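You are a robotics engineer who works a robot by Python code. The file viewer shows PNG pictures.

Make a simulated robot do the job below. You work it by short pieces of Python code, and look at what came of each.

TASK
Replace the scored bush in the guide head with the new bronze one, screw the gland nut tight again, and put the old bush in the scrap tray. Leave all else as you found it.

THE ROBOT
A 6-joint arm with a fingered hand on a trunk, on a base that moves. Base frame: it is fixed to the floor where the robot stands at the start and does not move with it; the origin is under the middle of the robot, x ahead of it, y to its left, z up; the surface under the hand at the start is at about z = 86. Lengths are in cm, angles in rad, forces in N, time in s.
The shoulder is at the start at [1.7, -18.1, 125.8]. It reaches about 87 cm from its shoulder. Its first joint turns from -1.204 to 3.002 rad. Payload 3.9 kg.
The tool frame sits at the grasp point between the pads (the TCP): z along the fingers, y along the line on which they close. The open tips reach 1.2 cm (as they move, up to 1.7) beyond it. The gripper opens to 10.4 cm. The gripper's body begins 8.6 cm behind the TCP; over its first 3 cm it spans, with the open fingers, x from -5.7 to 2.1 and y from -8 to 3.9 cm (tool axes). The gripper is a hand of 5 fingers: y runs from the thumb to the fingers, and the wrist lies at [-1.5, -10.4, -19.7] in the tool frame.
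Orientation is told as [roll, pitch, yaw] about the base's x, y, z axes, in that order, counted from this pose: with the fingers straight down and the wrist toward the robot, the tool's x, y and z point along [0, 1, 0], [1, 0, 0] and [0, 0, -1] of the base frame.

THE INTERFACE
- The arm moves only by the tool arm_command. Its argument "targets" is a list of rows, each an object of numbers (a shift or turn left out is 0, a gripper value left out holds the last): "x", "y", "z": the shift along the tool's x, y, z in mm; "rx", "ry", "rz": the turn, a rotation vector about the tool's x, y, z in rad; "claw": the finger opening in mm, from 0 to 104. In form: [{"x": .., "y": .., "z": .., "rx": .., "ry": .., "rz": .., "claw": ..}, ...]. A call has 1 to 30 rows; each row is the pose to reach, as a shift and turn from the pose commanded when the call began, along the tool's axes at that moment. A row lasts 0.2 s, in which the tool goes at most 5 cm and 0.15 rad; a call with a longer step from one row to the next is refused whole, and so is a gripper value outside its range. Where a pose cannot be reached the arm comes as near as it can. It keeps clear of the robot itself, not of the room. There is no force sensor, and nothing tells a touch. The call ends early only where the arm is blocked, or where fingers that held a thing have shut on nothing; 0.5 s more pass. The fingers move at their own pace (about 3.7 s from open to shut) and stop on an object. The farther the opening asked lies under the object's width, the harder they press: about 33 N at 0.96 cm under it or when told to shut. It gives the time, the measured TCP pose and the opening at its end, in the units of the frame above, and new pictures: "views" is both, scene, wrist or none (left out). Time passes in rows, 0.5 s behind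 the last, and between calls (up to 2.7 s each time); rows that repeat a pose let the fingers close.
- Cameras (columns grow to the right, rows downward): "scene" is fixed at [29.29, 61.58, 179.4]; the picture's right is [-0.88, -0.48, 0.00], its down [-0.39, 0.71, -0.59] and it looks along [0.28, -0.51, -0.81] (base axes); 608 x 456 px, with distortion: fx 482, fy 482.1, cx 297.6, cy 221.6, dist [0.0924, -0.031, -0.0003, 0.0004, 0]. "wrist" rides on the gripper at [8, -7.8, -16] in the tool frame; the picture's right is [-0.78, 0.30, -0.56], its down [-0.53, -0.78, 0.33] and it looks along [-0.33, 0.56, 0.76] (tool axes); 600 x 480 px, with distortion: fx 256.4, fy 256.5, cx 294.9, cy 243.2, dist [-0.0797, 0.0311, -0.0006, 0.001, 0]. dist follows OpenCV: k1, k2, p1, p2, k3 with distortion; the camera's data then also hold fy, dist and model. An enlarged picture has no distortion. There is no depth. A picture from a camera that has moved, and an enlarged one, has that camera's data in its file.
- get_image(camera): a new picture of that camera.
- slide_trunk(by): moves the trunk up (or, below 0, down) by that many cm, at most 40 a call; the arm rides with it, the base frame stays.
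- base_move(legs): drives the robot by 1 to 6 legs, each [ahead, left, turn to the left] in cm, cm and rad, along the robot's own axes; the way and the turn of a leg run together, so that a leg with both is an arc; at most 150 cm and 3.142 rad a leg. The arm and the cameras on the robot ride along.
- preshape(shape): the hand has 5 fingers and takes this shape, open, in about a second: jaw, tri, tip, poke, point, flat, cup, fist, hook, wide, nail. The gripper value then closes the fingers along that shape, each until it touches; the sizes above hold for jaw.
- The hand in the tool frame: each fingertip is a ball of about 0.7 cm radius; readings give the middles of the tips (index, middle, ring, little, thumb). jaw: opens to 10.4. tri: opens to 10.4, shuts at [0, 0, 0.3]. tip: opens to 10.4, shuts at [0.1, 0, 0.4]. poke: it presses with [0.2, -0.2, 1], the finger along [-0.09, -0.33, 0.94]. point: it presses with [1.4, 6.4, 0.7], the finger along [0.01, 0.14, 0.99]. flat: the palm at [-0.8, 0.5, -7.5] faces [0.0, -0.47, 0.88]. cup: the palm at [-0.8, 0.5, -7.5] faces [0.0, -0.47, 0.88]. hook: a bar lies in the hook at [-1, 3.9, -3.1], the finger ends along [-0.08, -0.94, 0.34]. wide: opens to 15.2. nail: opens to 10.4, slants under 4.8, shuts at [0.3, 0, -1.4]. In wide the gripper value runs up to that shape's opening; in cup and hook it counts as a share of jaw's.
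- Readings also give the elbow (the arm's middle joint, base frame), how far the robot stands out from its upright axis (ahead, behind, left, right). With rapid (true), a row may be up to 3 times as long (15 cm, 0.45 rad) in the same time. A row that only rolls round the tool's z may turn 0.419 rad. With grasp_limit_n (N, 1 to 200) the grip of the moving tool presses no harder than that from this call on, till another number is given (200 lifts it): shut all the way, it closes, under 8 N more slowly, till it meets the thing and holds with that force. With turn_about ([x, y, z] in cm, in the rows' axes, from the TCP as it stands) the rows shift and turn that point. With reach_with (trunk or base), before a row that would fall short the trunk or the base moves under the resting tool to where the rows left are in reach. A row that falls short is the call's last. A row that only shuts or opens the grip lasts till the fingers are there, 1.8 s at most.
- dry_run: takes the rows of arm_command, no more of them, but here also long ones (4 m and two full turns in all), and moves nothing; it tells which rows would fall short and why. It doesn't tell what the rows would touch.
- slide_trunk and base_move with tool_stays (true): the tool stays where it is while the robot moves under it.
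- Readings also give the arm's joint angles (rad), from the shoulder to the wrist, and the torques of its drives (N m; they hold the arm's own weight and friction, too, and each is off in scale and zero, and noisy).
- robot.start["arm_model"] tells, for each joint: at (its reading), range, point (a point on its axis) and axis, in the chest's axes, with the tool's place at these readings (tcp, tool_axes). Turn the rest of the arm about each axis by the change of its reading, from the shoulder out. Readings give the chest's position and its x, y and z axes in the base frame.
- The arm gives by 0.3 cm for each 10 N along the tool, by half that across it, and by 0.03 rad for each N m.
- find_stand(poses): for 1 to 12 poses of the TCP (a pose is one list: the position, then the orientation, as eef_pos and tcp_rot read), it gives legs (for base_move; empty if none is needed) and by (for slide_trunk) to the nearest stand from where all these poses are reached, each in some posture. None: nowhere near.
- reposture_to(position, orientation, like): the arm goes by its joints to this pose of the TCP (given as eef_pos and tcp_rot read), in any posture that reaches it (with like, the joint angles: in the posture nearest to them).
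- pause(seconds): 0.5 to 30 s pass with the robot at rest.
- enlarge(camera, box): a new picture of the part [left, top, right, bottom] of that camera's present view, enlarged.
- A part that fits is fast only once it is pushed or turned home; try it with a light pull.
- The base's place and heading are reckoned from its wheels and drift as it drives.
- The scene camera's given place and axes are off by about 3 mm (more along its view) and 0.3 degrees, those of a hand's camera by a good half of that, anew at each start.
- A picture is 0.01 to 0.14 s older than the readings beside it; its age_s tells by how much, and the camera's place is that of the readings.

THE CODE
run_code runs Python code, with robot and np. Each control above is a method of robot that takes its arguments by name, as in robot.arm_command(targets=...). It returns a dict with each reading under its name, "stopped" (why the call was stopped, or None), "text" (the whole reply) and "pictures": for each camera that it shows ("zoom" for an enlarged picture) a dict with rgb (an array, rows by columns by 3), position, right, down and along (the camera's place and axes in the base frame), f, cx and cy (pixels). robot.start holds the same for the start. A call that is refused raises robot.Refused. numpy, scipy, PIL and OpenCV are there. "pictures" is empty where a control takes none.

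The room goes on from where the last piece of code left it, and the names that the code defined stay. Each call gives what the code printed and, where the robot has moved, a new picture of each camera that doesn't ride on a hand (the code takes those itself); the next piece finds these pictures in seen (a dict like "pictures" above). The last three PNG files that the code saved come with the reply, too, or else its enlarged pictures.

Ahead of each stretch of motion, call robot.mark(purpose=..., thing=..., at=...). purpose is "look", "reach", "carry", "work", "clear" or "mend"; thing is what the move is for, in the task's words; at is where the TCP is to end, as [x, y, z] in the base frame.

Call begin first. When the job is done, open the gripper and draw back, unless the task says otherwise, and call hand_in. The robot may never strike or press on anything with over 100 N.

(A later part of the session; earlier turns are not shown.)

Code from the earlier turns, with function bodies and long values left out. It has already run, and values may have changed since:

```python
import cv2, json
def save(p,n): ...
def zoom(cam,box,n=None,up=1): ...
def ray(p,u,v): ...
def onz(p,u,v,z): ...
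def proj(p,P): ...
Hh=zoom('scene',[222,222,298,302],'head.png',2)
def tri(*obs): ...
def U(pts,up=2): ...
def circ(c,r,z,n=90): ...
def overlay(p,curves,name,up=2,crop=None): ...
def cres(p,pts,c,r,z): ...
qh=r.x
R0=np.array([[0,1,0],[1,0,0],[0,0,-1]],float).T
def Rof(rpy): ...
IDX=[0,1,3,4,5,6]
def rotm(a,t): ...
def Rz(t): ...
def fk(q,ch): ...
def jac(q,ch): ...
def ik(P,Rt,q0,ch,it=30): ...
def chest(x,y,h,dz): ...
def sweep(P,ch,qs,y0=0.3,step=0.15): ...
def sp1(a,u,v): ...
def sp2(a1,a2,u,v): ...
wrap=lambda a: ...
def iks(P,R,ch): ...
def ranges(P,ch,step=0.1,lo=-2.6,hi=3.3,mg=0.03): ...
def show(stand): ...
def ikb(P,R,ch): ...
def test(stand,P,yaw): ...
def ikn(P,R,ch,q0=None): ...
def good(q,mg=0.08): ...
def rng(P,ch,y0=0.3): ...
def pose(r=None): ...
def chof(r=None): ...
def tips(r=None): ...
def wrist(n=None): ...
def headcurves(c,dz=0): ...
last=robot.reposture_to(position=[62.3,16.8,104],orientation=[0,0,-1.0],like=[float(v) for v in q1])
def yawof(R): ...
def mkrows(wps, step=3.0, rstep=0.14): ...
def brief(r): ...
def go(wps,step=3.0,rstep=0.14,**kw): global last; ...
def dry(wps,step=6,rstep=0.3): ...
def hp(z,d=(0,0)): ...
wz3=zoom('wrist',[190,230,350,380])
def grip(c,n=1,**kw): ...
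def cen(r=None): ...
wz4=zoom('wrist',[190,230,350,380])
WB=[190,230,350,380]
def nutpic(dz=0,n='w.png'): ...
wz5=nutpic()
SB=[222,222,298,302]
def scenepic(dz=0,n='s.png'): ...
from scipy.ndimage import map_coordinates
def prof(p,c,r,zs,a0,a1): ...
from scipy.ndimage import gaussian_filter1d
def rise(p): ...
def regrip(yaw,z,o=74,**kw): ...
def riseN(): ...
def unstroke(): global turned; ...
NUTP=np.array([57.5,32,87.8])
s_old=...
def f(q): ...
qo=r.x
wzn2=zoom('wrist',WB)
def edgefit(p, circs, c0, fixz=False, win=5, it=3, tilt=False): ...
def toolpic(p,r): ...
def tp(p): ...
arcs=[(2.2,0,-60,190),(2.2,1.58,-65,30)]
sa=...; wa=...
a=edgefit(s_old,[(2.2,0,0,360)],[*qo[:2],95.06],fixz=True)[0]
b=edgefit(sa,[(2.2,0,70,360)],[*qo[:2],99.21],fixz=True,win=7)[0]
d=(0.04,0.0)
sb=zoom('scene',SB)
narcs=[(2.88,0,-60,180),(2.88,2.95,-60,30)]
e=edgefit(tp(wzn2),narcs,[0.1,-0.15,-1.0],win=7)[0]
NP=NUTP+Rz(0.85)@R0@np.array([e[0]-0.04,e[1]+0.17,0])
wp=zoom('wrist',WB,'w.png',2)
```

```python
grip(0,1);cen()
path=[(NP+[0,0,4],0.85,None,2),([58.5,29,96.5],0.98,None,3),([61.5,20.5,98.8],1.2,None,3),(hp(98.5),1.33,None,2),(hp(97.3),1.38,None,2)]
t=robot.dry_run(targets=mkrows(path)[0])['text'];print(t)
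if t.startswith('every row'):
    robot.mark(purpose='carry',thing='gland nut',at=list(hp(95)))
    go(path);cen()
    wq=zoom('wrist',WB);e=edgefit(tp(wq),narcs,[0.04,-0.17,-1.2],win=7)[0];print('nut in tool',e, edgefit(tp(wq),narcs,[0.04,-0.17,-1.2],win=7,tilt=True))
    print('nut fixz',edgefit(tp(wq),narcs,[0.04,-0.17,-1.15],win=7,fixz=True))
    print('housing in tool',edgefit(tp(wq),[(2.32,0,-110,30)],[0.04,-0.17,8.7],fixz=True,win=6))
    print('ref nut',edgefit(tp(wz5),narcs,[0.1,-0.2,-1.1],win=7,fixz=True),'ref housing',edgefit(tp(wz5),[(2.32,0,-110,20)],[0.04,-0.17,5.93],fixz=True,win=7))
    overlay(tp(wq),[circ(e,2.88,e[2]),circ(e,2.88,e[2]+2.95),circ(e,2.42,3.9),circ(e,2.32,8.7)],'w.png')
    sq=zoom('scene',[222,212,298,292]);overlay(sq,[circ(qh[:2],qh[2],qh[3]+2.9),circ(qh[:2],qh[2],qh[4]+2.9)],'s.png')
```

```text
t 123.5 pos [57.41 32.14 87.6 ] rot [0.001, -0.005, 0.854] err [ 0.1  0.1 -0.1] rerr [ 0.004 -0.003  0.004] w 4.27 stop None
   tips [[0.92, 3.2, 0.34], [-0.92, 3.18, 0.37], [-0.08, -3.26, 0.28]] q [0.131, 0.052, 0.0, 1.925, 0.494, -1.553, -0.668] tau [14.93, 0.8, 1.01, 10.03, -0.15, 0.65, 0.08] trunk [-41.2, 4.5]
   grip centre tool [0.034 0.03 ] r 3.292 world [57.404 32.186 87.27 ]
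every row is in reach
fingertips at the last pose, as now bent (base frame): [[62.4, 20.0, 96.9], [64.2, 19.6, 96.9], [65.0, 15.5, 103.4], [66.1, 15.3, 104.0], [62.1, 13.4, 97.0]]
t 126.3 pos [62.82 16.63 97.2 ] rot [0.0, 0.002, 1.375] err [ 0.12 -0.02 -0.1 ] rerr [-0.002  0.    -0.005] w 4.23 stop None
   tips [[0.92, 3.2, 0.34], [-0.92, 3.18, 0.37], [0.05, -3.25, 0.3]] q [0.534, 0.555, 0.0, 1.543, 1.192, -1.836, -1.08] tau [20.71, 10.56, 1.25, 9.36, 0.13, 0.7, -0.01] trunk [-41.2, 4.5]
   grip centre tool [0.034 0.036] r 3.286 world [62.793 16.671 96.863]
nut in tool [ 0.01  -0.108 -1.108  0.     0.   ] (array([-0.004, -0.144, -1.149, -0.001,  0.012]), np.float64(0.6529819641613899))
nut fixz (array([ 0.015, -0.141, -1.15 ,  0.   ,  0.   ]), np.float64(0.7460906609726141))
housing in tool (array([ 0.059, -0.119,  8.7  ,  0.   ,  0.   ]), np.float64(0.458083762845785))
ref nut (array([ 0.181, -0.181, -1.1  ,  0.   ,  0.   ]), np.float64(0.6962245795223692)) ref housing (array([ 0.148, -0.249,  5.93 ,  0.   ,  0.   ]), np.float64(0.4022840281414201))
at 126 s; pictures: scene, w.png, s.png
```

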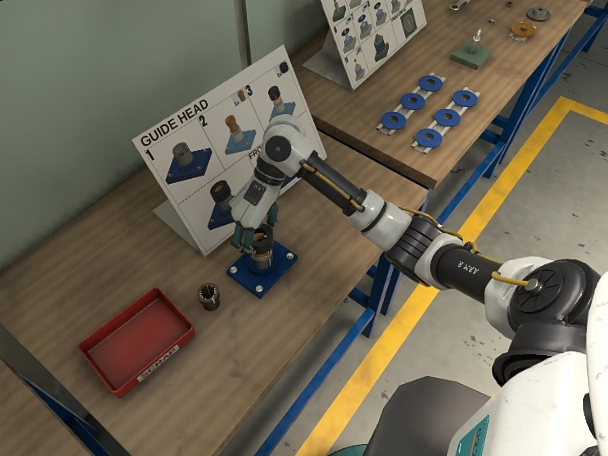

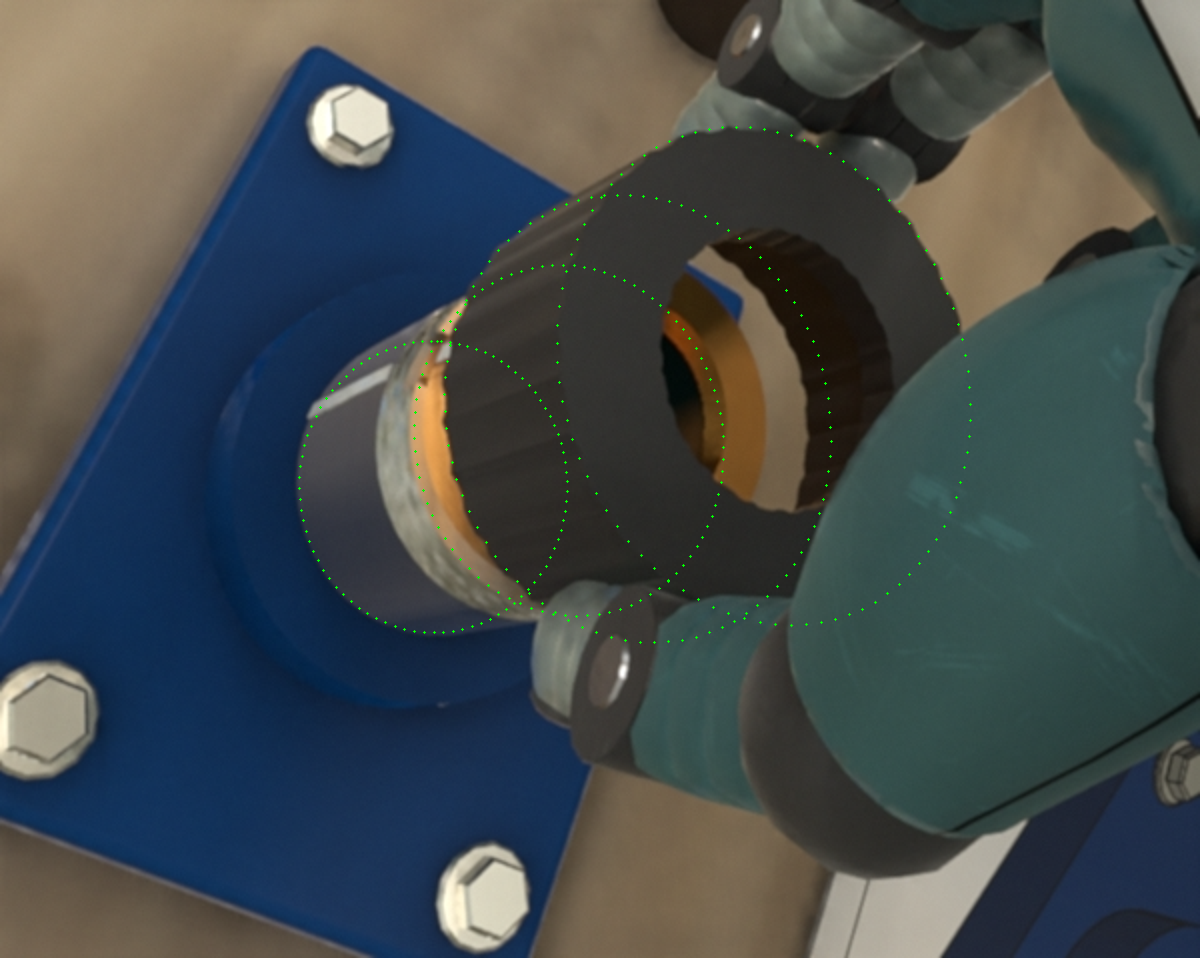

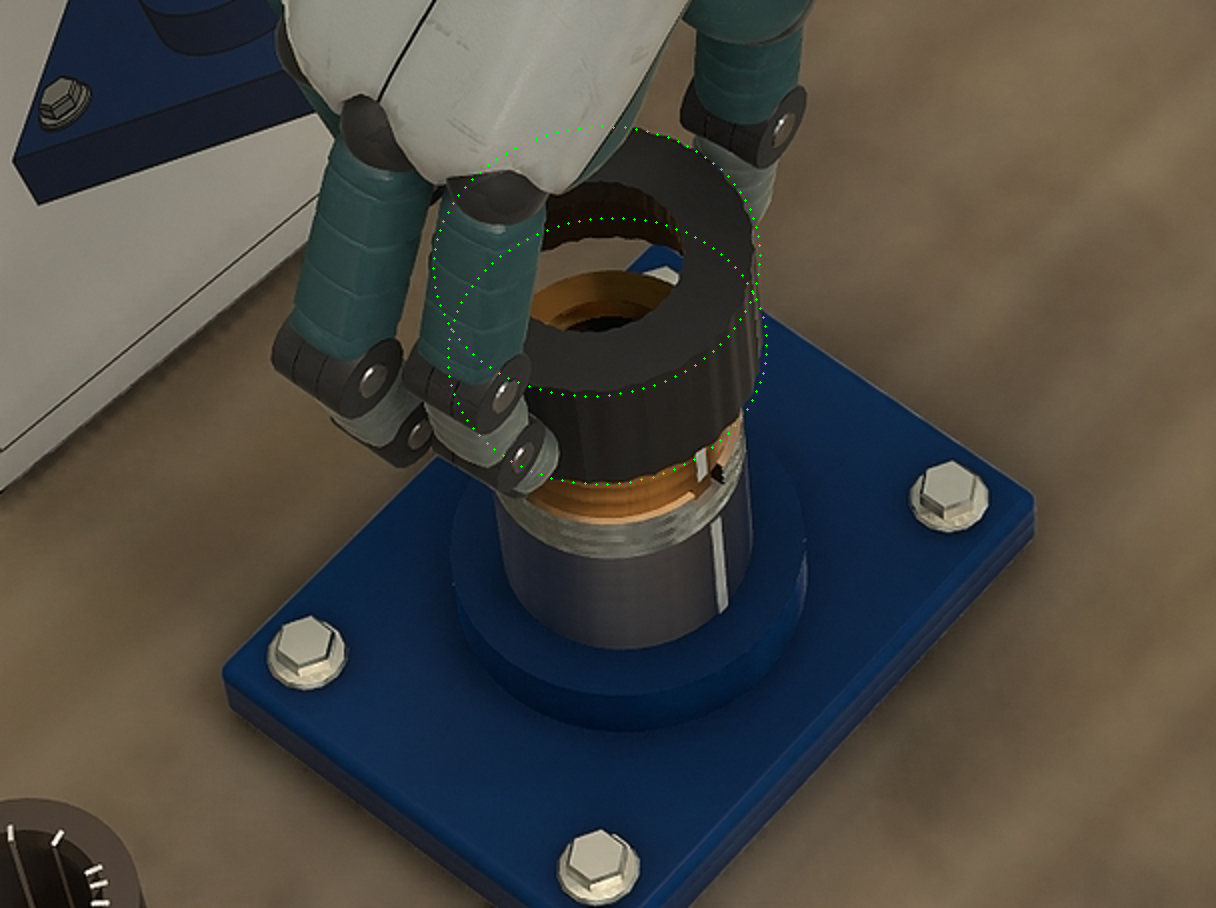

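```python
robot.mark(purpose='work',thing='gland nut',at=list(hp(94.85)))
go([(hp(95.6),1.4,None,4),(hp(94.85),1.4,None,4)]);cen()
print(riseN());sz=scenepic(0.6);wz=nutpic(0.6)
```

```text
t 128.2 pos [62.67 16.6  95.  ] rot [0.004, -0.001, 1.401] err [-0.03 -0.05  0.15] rerr [0.002 0.004 0.001] w 4.21 stop None
   tips [[0.92, 3.2, 0.34], [-0.97, 3.04, 0.46], [0.05, -3.25, 0.3]] q [0.525, 0.529, 0.0, 1.485, 1.161, -1.822, -1.155] tau [19.66, 9.03, 1.37, 7.87, 0.19, 0.79, -0.05] trunk [-41.2, 4.5]
   grip centre tool [0.238 0.008] r 3.264 world [62.435 16.649 94.634]
[0.61  0.605]
at 128 s; pictures: scene, s.png, w.png
```

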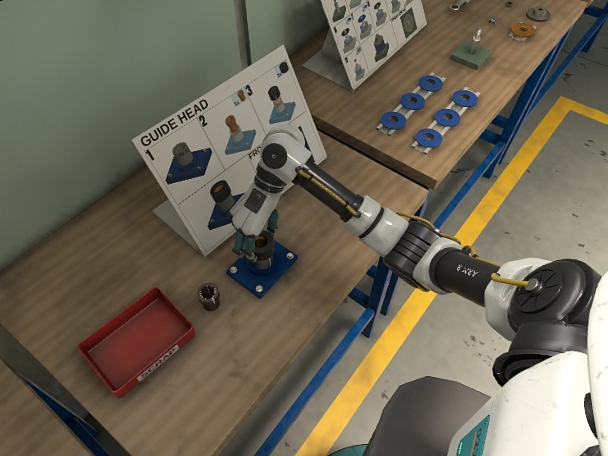

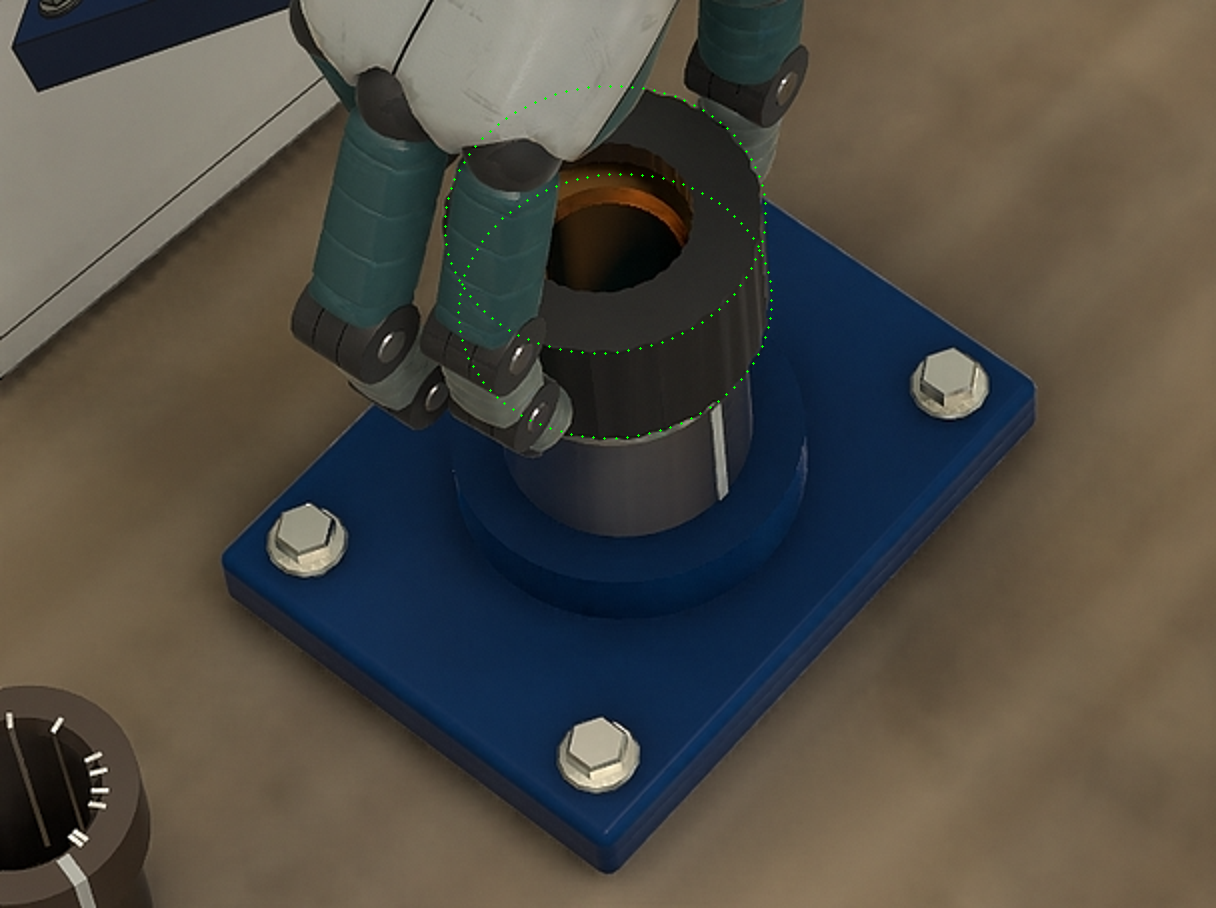

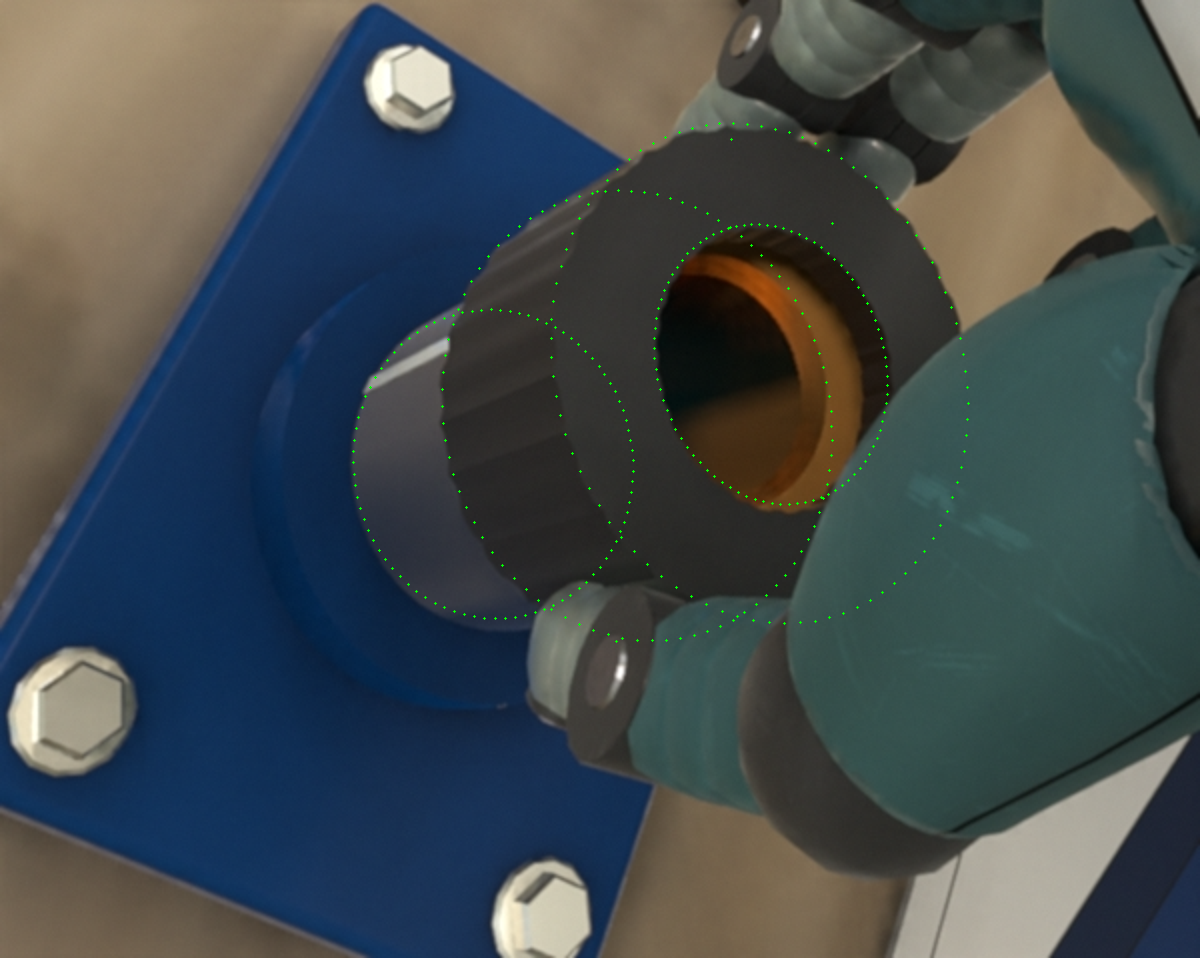

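```python
robot.mark(purpose='work',thing='gland nut',at=list(hp(94.7)))
go([(hp(94.7),-1.55,None)]);cen();back=2.95
print(riseN());sz=scenepic(0.51);wz=nutpic(0.51)
```

```text
t 132.9 pos [62.83 16.74 94.86] rot [0.003, -0.004, -1.549] err [0.13 0.09 0.16] rerr [-0.004 -0.003  0.001] w 4.14 stop None
   tips [[0.89, 3.21, 0.39], [-0.77, 3.22, 0.47], [0.0, -3.31, 0.32]] q [0.496, -0.03, 0.0, 1.443, -0.717, -1.878, 1.382] tau [18.26, 2.36, 1.34, 8.02, -0.84, -0.81, -0.11] trunk [-41.2, 4.5]
   grip centre tool [0.041 0.005] r 3.315 world [62.872 16.734 94.467]
[0.515 0.5  ]
at 133 s; pictures: scene, s.png, w.png
```

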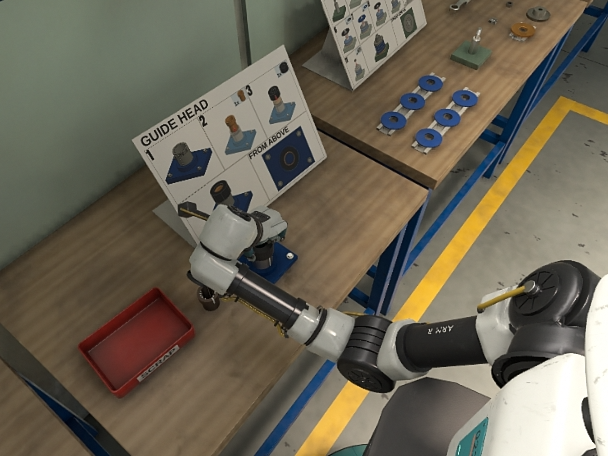

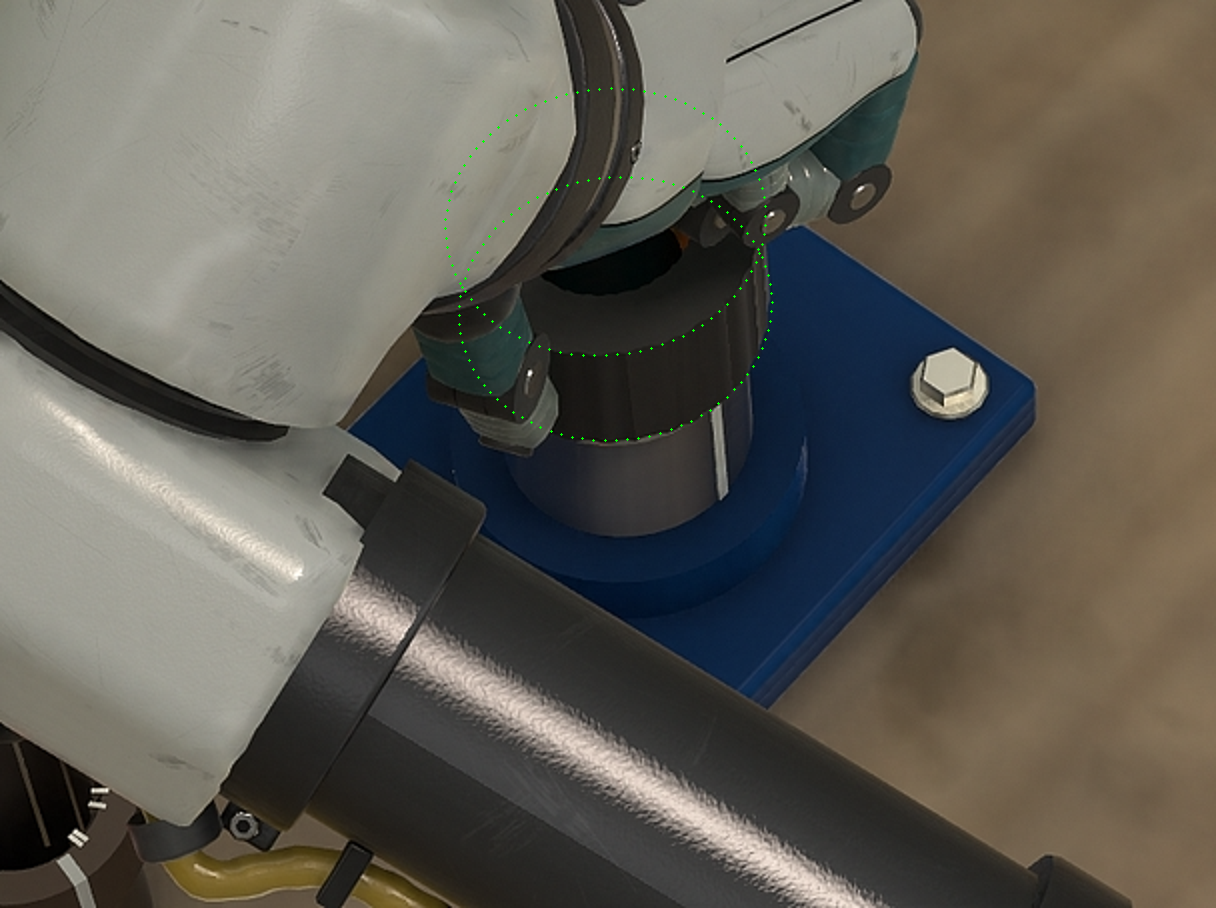

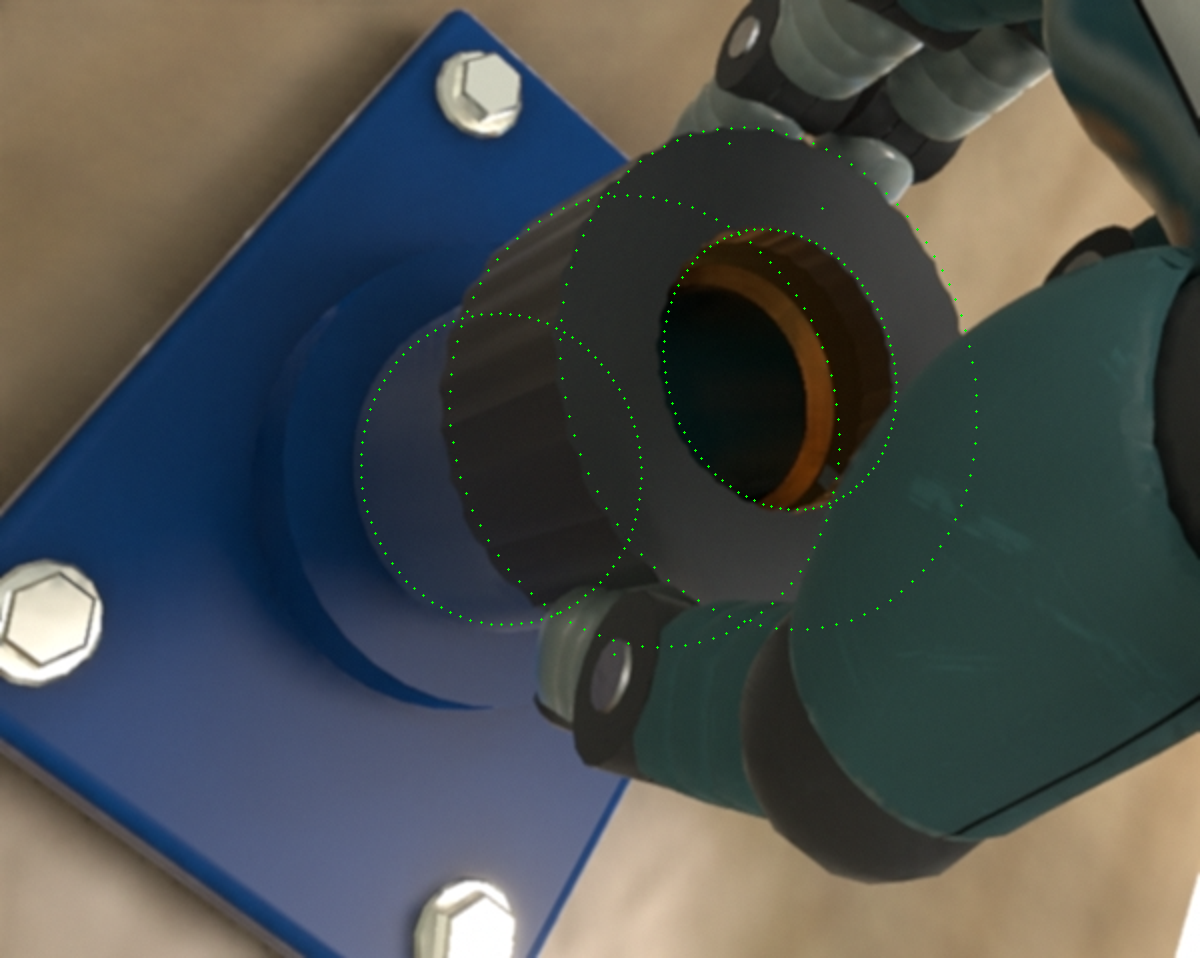

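```python
def onstroke():
    global back
    h=0.6-back/(2*np.pi)*0.2
    robot.mark(purpose='work',thing='gland nut',at=list(hp(94.4+h-0.15)))
    regrip(1.4,94.4+h)
    go([(hp(94.4+h-0.15),-1.55,None)]);back+=2.95
    d=riseN();ex=0.6-back/(2*np.pi)*0.2;print('>> turned',back,'expected',ex,'rise',d)
    return abs(d.mean()-ex)>0.05
for i in range(4):
    if onstroke(): break
sz=scenepic(0.13);wz=nutpic(0.13)
```

```text
t 136.7 pos [62.81 16.69 94.85] rot [-0.002, -0.003, 1.396] err [ 0.11  0.04 -0.06] rerr [ 0.003 -0.002 -0.004] w 7.35 stop None
   tips [[0.89, 4.35, 0.49], [-0.78, 4.51, 0.36], [-0.01, -4.54, 0.34]] q [0.52, 0.532, 0.0, 1.489, 1.164, -1.812, -1.155] tau [19.19, 10.22, 1.48, 9.04, 0.09, 0.39, -0.01] trunk [-41.2, 4.5]
t 138.4 pos [62.81 16.63 94.92] rot [-0.002, -0.003, 1.396] err [ 0.11 -0.02  0.01] rerr [ 0.003 -0.002 -0.004] w 4.21 stop None
   tips [[1.04, 3.21, 0.42], [-0.82, 3.19, 0.47], [0.03, -3.18, 0.26]] q [0.52, 0.532, 0.0, 1.489, 1.164, -1.812, -1.154] tau [19.55, 8.43, 1.67, 9.32, 0.32, 0.4, 0.06] trunk [-41.2, 4.5]
t 143.4 pos [62.76 16.72 94.8 ] rot [0.001, -0.002, -1.549] err [0.06 0.07 0.04] rerr [-0.002 -0.001  0.001] w 4.12 stop None
   tips [[1.04, 3.21, 0.42], [-0.82, 3.19, 0.47], [0.03, -3.18, 0.26]] q [0.496, -0.031, 0.0, 1.438, -0.716, -1.876, 1.381] tau [20.75, 3.19, 1.39, 8.66, -0.83, 0.74, 0.1] trunk [-41.2, 4.5]
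>> turned 5.9 expected 0.41219716715156346 rise [0.42  0.445]
t 147.1 pos [62.71 16.72 94.84] rot [0.001, -0.002, 1.403] err [0.01 0.07 0.03] rerr [0.002 0.001 0.003] w 7.5 stop None
   tips [[0.8, 4.39, 0.4], [-0.85, 4.4, 0.3], [0.0, -4.47, 0.28]] q [0.518, 0.531, 0.0, 1.489, 1.166, -1.815, -1.161] tau [20.05, 9.89, 1.52, 8.06, -0.08, 0.24, 0.01] trunk [-41.2, 4.5]
t 149.1 pos [62.8  16.73 94.79] rot [0.0, -0.002, 1.402] err [ 0.1   0.08 -0.02] rerr [ 0.002 -0.     0.002] w 4.21 stop None
   tips [[0.95, 3.06, 0.44], [-1.01, 3.13, 0.4], [0.01, -3.27, 0.34]] q [0.522, 0.529, 0.0, 1.487, 1.162, -1.817, -1.159] tau [19.98, 9.94, 0.73, 8.77, 0.07, 0.17, 0.05] trunk [-41.2, 4.5]
t 153.9 pos [62.79 16.52 94.72] rot [0.001, -0.004, -1.549] err [ 0.09 -0.13  0.06] rerr [-0.004 -0.001  0.001] w 4.12 stop None
   tips [[0.8, 3.24, 0.44], [-0.97, 3.12, 0.39], [0.01, -3.27, 0.34]] q [0.496, -0.03, 0.0, 1.436, -0.716, -1.874, 1.386] tau [19.95, 1.76, 1.29, 8.04, -0.61, 0.21, 0.05] trunk [-41.2, 4.5]
>> turned 8.850000000000001 expected 0.3182957507273452 rise [0.315 0.32 ]
t 157.7 pos [62.7  16.8  94.79] rot [0.002, -0.002, 1.398] err [0.   0.15 0.07] rerr [ 0.002  0.002 -0.002] w 7.37 stop None
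   tips [[0.8, 4.4, 0.5], [-0.89, 4.41, 0.4], [-0.02, -4.5, 0.22]] q [0.518, 0.531, 0.0, 1.489, 1.166, -1.813, -1.155] tau [20.33, 10.01, 1.14, 8.21, -0.06, 0.47, 0.09] trunk [-41.2, 4.5]
t 159.6 pos [62.73 16.8  94.78] rot [0.004, 0.0, 1.395] err [0.03 0.15 0.06] rerr [ 0.001  0.004 -0.005] w 4.2 stop None
   tips [[0.93, 3.08, 0.42], [-0.88, 3.1, 0.42], [-0.05, -3.32, 0.3]] q [0.52, 0.529, 0.0, 1.489, 1.161, -1.813, -1.152] tau [19.74, 10.19, 1.23, 9.06, -0.02, 0.4, -0.01] trunk [-41.2, 4.5]
t 164.4 pos [62.79 16.67 94.65] rot [0.005, -0.003, -1.55] err [0.09 0.02 0.08] rerr [-0.003 -0.005  0.   ] w 4.12 stop None
   tips [[0.93, 3.08, 0.42], [-0.82, 3.15, 0.42], [0.01, -3.3, 0.29]] q [0.494, -0.031, 0.0, 1.438, -0.716, -1.874, 1.388] tau [19.39, -1.0, 0.96, 8.28, -0.48, 0.06, 0.05] trunk [-41.2, 4.5]
>> turned 11.8 expected 0.22439433430312694 rise [0.235 0.225]
t 168.2 pos [62.58 16.8  94.62] rot [0.002, -0.003, 1.403] err [-0.12  0.15 -0.  ] rerr [0.003 0.001 0.003] w 7.61 stop None
   tips [[0.94, 4.36, 0.41], [-0.75, 4.5, 0.32], [0.02, -4.48, 0.29]] q [0.52, 0.529, 0.0, 1.484, 1.164, -1.813, -1.166] tau [19.31, 10.37, 1.61, 9.02, 0.06, 0.32, 0.06] trunk [-41.2, 4.5]
t 170.1 pos [62.81 16.69 94.49] rot [0.002, -0.003, 1.403] err [ 0.11  0.04 -0.13] rerr [0.003 0.001 0.003] w 4.19 stop None
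   tips [[0.86, 3.07, 0.33], [-0.78, 3.16, 0.4], [0.03, -3.32, 0.34]] q [0.522, 0.527, 0.0, 1.482, 1.161, -1.813, -1.164] tau [19.32, 11.12, 1.11, 8.9, 0.1, 0.25, 0.04] trunk [-41.2, 4.5]
t 174.9 pos [62.71 16.55 94.61] rot [-0.001, -0.004, -1.549] err [ 0.01 -0.1   0.14] rerr [-0.004  0.001  0.001] w 4.1 stop None
   tips [[0.86, 3.07, 0.33], [-0.85, 3.05, 0.43], [0.03, -3.32, 0.34]] q [0.492, -0.031, 0.0, 1.436, -0.716, -1.873, 1.388] tau [19.37, 0.02, 1.13, 7.61, -0.58, 0.35, 0.09] trunk [-41.2, 4.5]
>> turned 14.75 expected 0.13049291787890865 rise [0.13  0.115]
at 175 s; pictures: scene, s.png, w.png
```

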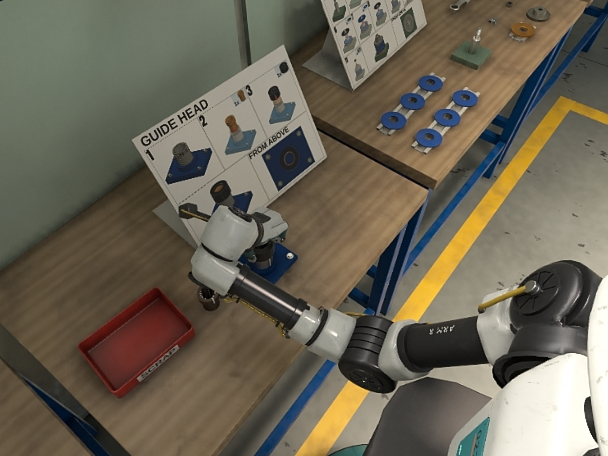

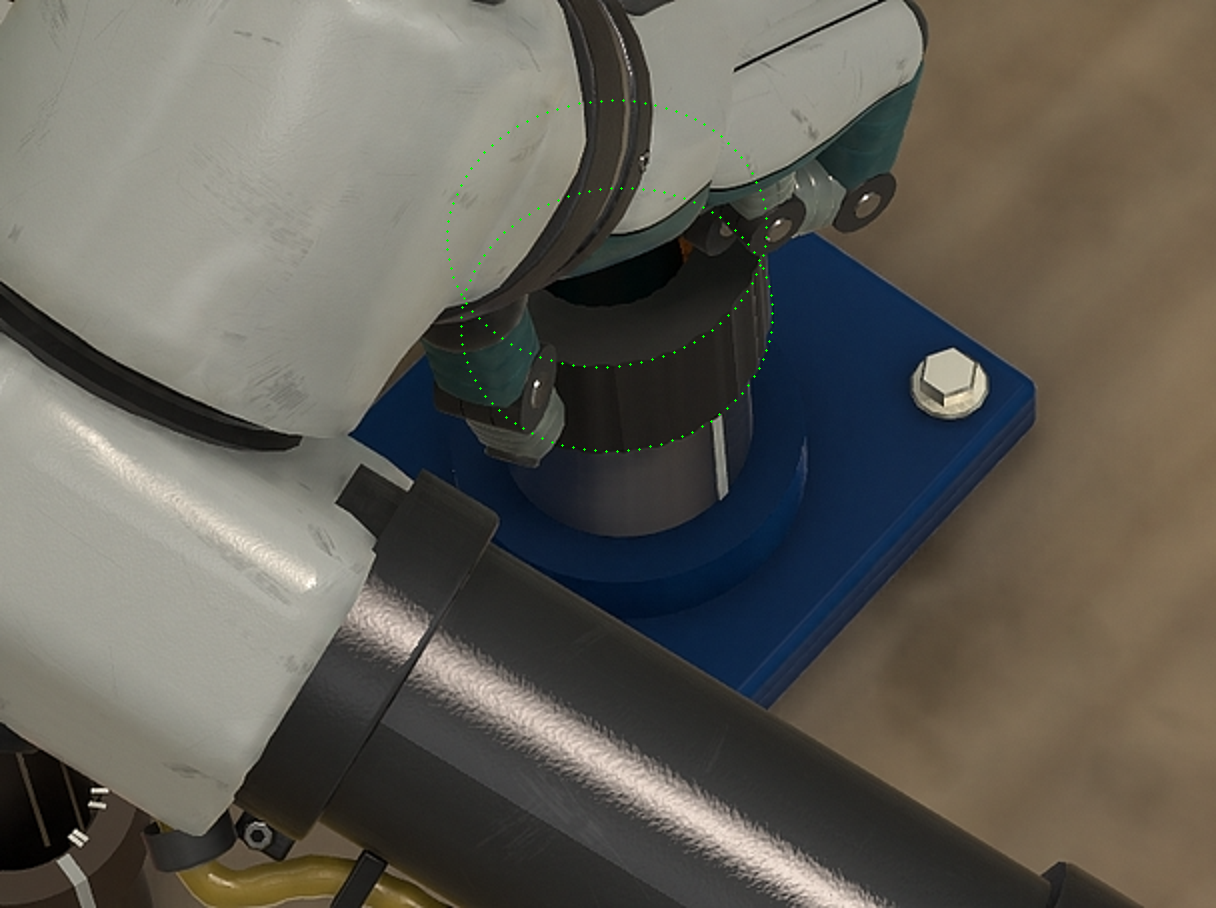

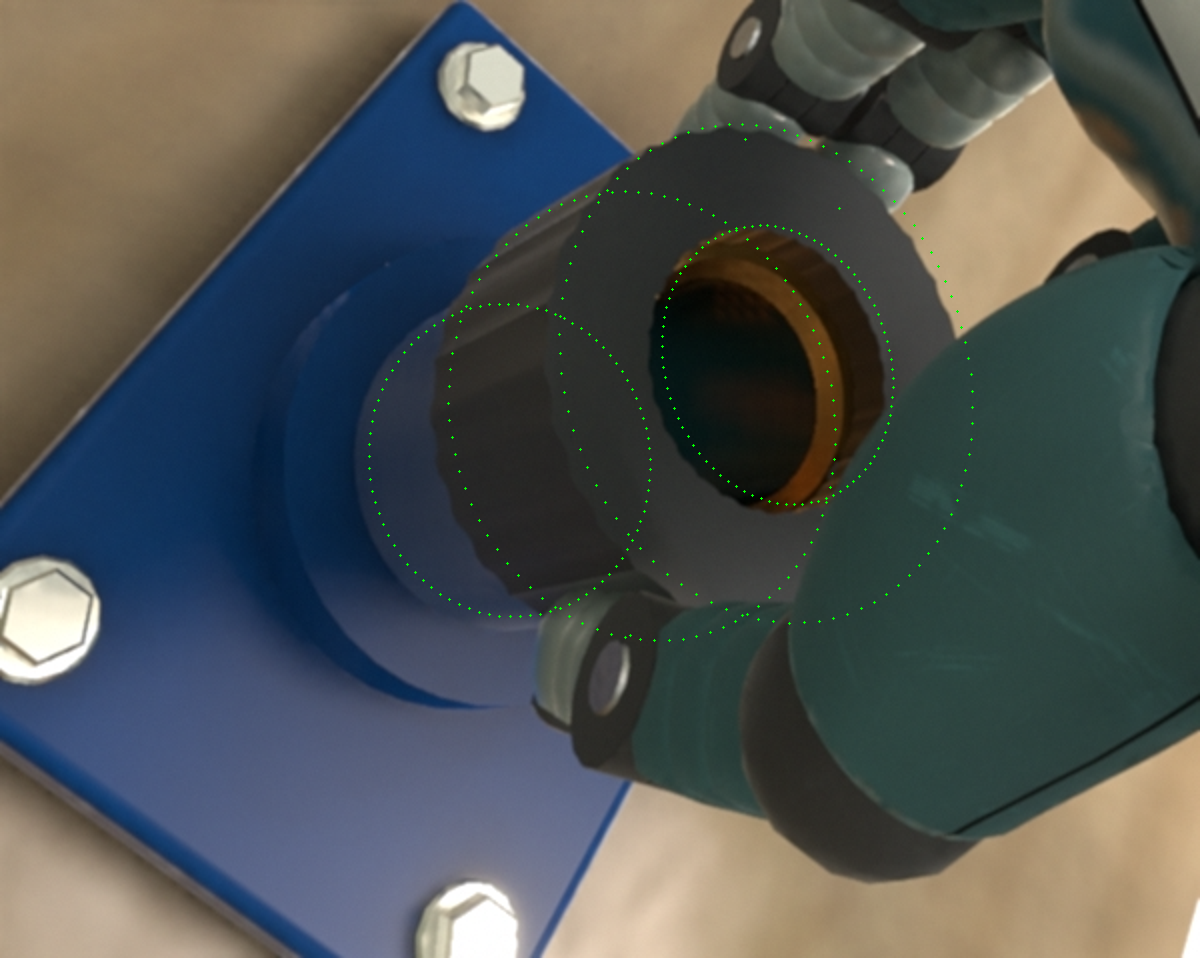

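```python
def wrench(r):
    q=np.array(r['joint angles']);p,R,J=jac(q,chof(r));J[:3]/=100
    return np.linalg.solve(J.T,np.array(r['joint torques'])[IDX])
def edge_r(p,c,r,z,a0,a1,win=3.5):
    img=cv2.GaussianBlur(p['rgb'].astype(np.float32),(0,0),0.7)
    t=np.radians(np.arange(a0,a1,0.5));rr=np.arange(-0.18,0.18,0.005)+r
    P=np.stack([c[0]+np.outer(np.cos(t),rr),c[1]+np.outer(np.sin(t),rr),np.full((len(t),len(rr)),z)],-1)
    Q=proj(p,P.reshape(-1,3)).reshape(len(t),len(rr),2)
    v=np.stack([map_coordinates(img[...,k],[Q[...,1],Q[...,0]],order=3) for k in range(3)],-1)
    g=np.linalg.norm(gaussian_filter1d(v,4,axis=1,order=1),axis=-1);return t,rr[g.argmax(1)]
t_,r_=edge_r(Hh,qh[:2],2.88,qh[3]+0.03,0,360)
F=np.abs(np.fft.rfft(r_-r_.mean()))/len(r_)*2;print([(int(k),round(F[k],4)) for k in np.argsort(-F)[:6]])
if not onstroke():
    robot.mark(purpose='work',thing='gland nut',at=list(hp(94.35)))
    regrip(1.4,94.43);print(wrench(last));K=[(1.4,zoom('scene',SB),zoom('wrist',WB))]
    go([(hp(94.38),0.4,None)]);print(wrench(last),riseN());K.append((0.4,scenepic(0),nutpic(0)))
```

```text
[(1, np.float64(0.0411)), (30, np.float64(0.0186)), (2, np.float64(0.0177)), (4, np.float64(0.012)), (9, np.float64(0.0102)), (23, np.float64(0.0071))]
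t 178.7 pos [62.67 16.65 94.59] rot [0.0, -0.002, 1.406] err [-0.03  0.    0.06] rerr [ 0.002 -0.     0.006] w 7.34 stop None
   tips [[0.99, 4.4, 0.35], [-0.9, 4.36, 0.36], [-0.07, -4.55, 0.35]] q [0.52, 0.529, 0.0, 1.482, 1.164, -1.813, -1.169] tau [20.22, 10.3, 1.38, 9.05, 0.0, 0.32, -0.04] trunk [-41.2, 4.5]
t 180.4 pos [62.69 16.64 94.57] rot [0.0, 0.0, 1.403] err [-0.01 -0.01  0.04] rerr [0.    0.    0.003] w 4.3 stop None
   tips [[0.88, 3.15, 0.41], [-0.95, 3.21, 0.4], [-0.03, -3.26, 0.31]] q [0.52, 0.527, 0.0, 1.482, 1.159, -1.815, -1.166] tau [20.63, 9.86, 1.28, 9.25, 0.05, 0.66, 0.02] trunk [-41.2, 4.5]
t 185.2 pos [62.8  16.75 94.54] rot [0.004, 0.002, -1.55] err [0.1  0.1  0.16] rerr [ 0.002 -0.004 -0.   ] w 4.21 stop None
   tips [[0.88, 3.15, 0.41], [-0.95, 3.21, 0.4], [-0.03, -3.26, 0.31]] q [0.49, -0.028, 0.0, 1.44, -0.707, -1.873, 1.389] tau [17.78, 2.09, 1.14, 7.55, -1.02, -0.47, -0.07] trunk [-41.2, 4.5]
>> turned 17.7 expected 0.03659150145469048 rise [0.04  0.035]
t 189.0 pos [62.7  16.77 94.59] rot [-0.002, -0.002, 1.402] err [0.   0.12 0.16] rerr [ 0.002 -0.002  0.002] w 7.35 stop None
   tips [[0.83, 4.37, 0.35], [-0.9, 4.34, 0.37], [0.01, -4.5, 0.39]] q [0.515, 0.531, 0.0, 1.487, 1.164, -1.806, -1.164] tau [20.17, 10.02, 0.94, 8.25, -0.07, 0.38, 0.01] trunk [-41.2, 4.5]
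t 190.7 pos [62.75 16.79 94.58] rot [0.0, -0.001, 1.397] err [0.05 0.14 0.15] rerr [ 0.001 -0.    -0.003] w 4.23 stop None
   tips [[1.0, 3.1, 0.38], [-0.82, 3.08, 0.39], [0.06, -3.31, 0.31]] q [0.517, 0.527, 0.0, 1.485, 1.159, -1.808, -1.161] tau [19.62, 8.81, 1.29, 9.27, 0.24, 0.33, 0.03] trunk [-41.2, 4.5]
[ 6.682 -8.134 40.019 -0.348  1.573  1.074]
t 192.7 pos [62.75 16.78 94.55] rot [0.006, -0.003, 0.398] err [0.05 0.13 0.17] rerr [ 0.007 -0.    -0.002] w 4.15 stop None
   tips [[1.03, 3.15, 0.45], [-0.82, 3.08, 0.39], [0.06, -3.31, 0.31]] q [0.209, 0.51, 0.0, 1.888, 0.672, -1.407, -0.147] tau [13.44, 8.61, 1.21, 9.18, -0.06, 0.52, 0.09] trunk [-41.2, 4.5]
[ -8.049 -14.897  38.727   2.935   1.86    2.259] [0.02  0.005]
at 193 s; pictures: scene, s.png, w.png
```

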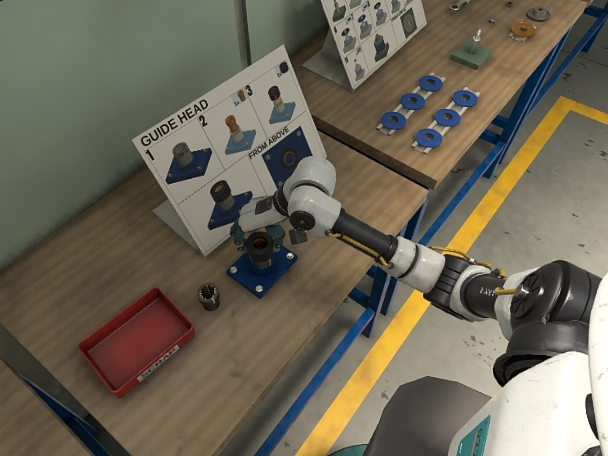

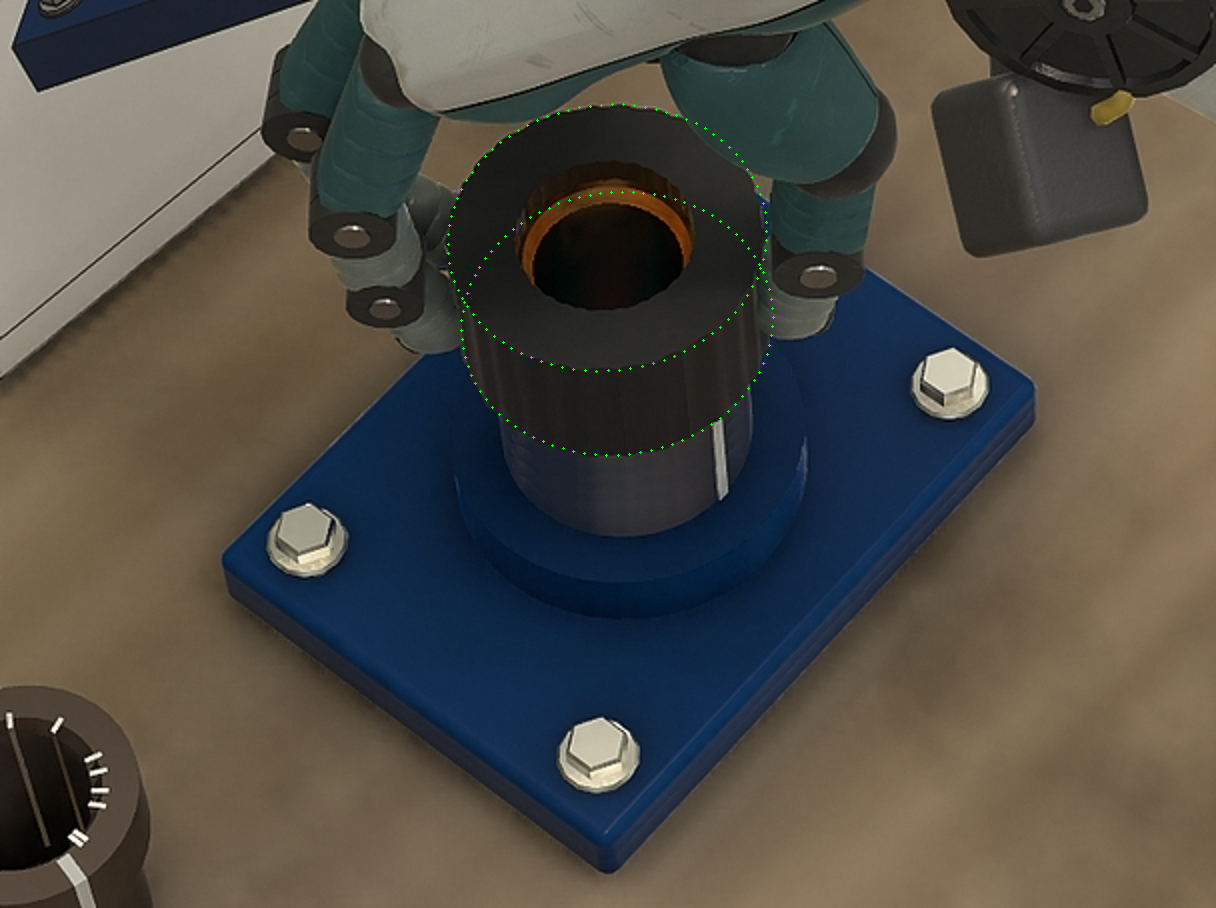

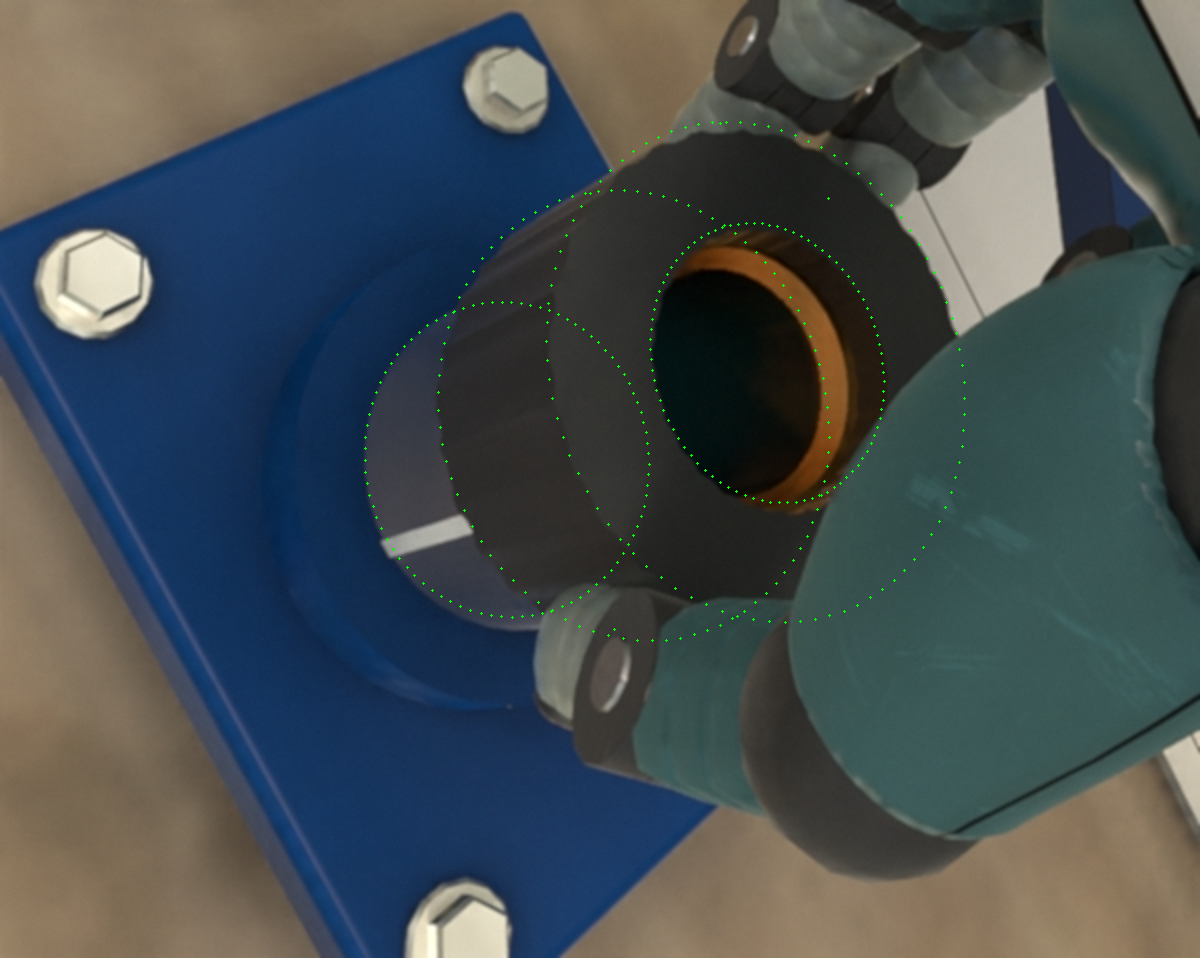

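```python
def phase(p,c,z,arcs_):
    s=0
    for a0,a1 in arcs_:
        t,r=edge_r(p,c,2.88,z,a0,a1);r=r-gaussian_filter1d(r,20,mode='nearest');r=np.clip(r,-0.05,0.05);s+=(r*np.exp(30j*t)).sum()
    return round(float(np.angle(s)/30),3),round(float(abs(s)),2)
def knurl(k):
    y,s,w=k;e=edgefit(tp(w),narcs,[0.1,-0.17,-1.15],win=6,fixz=True)[0]
    print('yaw',y,'scene phase',phase(s,qh[:2],qh[3]+0.03,[(70,190),(275,360)]),'in-hand phase',phase(tp(w),e[:2],-1.15,[(60,180)]),phase(tp(w),e[:2],1.8,[(-80,40)]))
print('orig',phase(Hh,qh[:2],qh[3]+0.03,[(70,190),(275,360)]))
for k in K: knurl(k)
def tighten(y,n=4):
    go([(hp(94.4),y,None,n)]);print(wrench(last),riseN());K.append((y,scenepic(0),nutpic(0)));knurl(K[-1])
tighten(0.1)
```

```text
orig (-0.054, 3.82)
yaw 1.4 scene phase (-0.064, 0.15) in-hand phase (-0.024, 1.64) (-0.025, 2.66)
yaw 0.4 scene phase (0.105, 3.76) in-hand phase (-0.022, 1.24) (-0.012, 1.93)
t 193.9 pos [62.7  16.68 94.41] rot [0.003, 0.005, 0.097] err [0.   0.03 0.01] rerr [ 0.002  0.005 -0.003] w 4.14 stop None
   tips [[1.03, 3.15, 0.45], [-0.82, 3.08, 0.39], [0.13, -3.35, 0.31]] q [0.197, 0.393, 0.0, 1.922, 0.375, -1.445, 0.101] tau [13.71, 7.1, 1.25, 9.1, -0.17, 0.4, 0.21] trunk [-41.2, 4.5]
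[ -1.657 -13.014  37.698   3.35    3.469   2.283] [-0.005 -0.005]
yaw 0.1 scene phase (-0.014, 2.62) in-hand phase (-0.011, 1.75) (-0.009, 2.41)
at 194 s; pictures: scene, s.png, w.png
```

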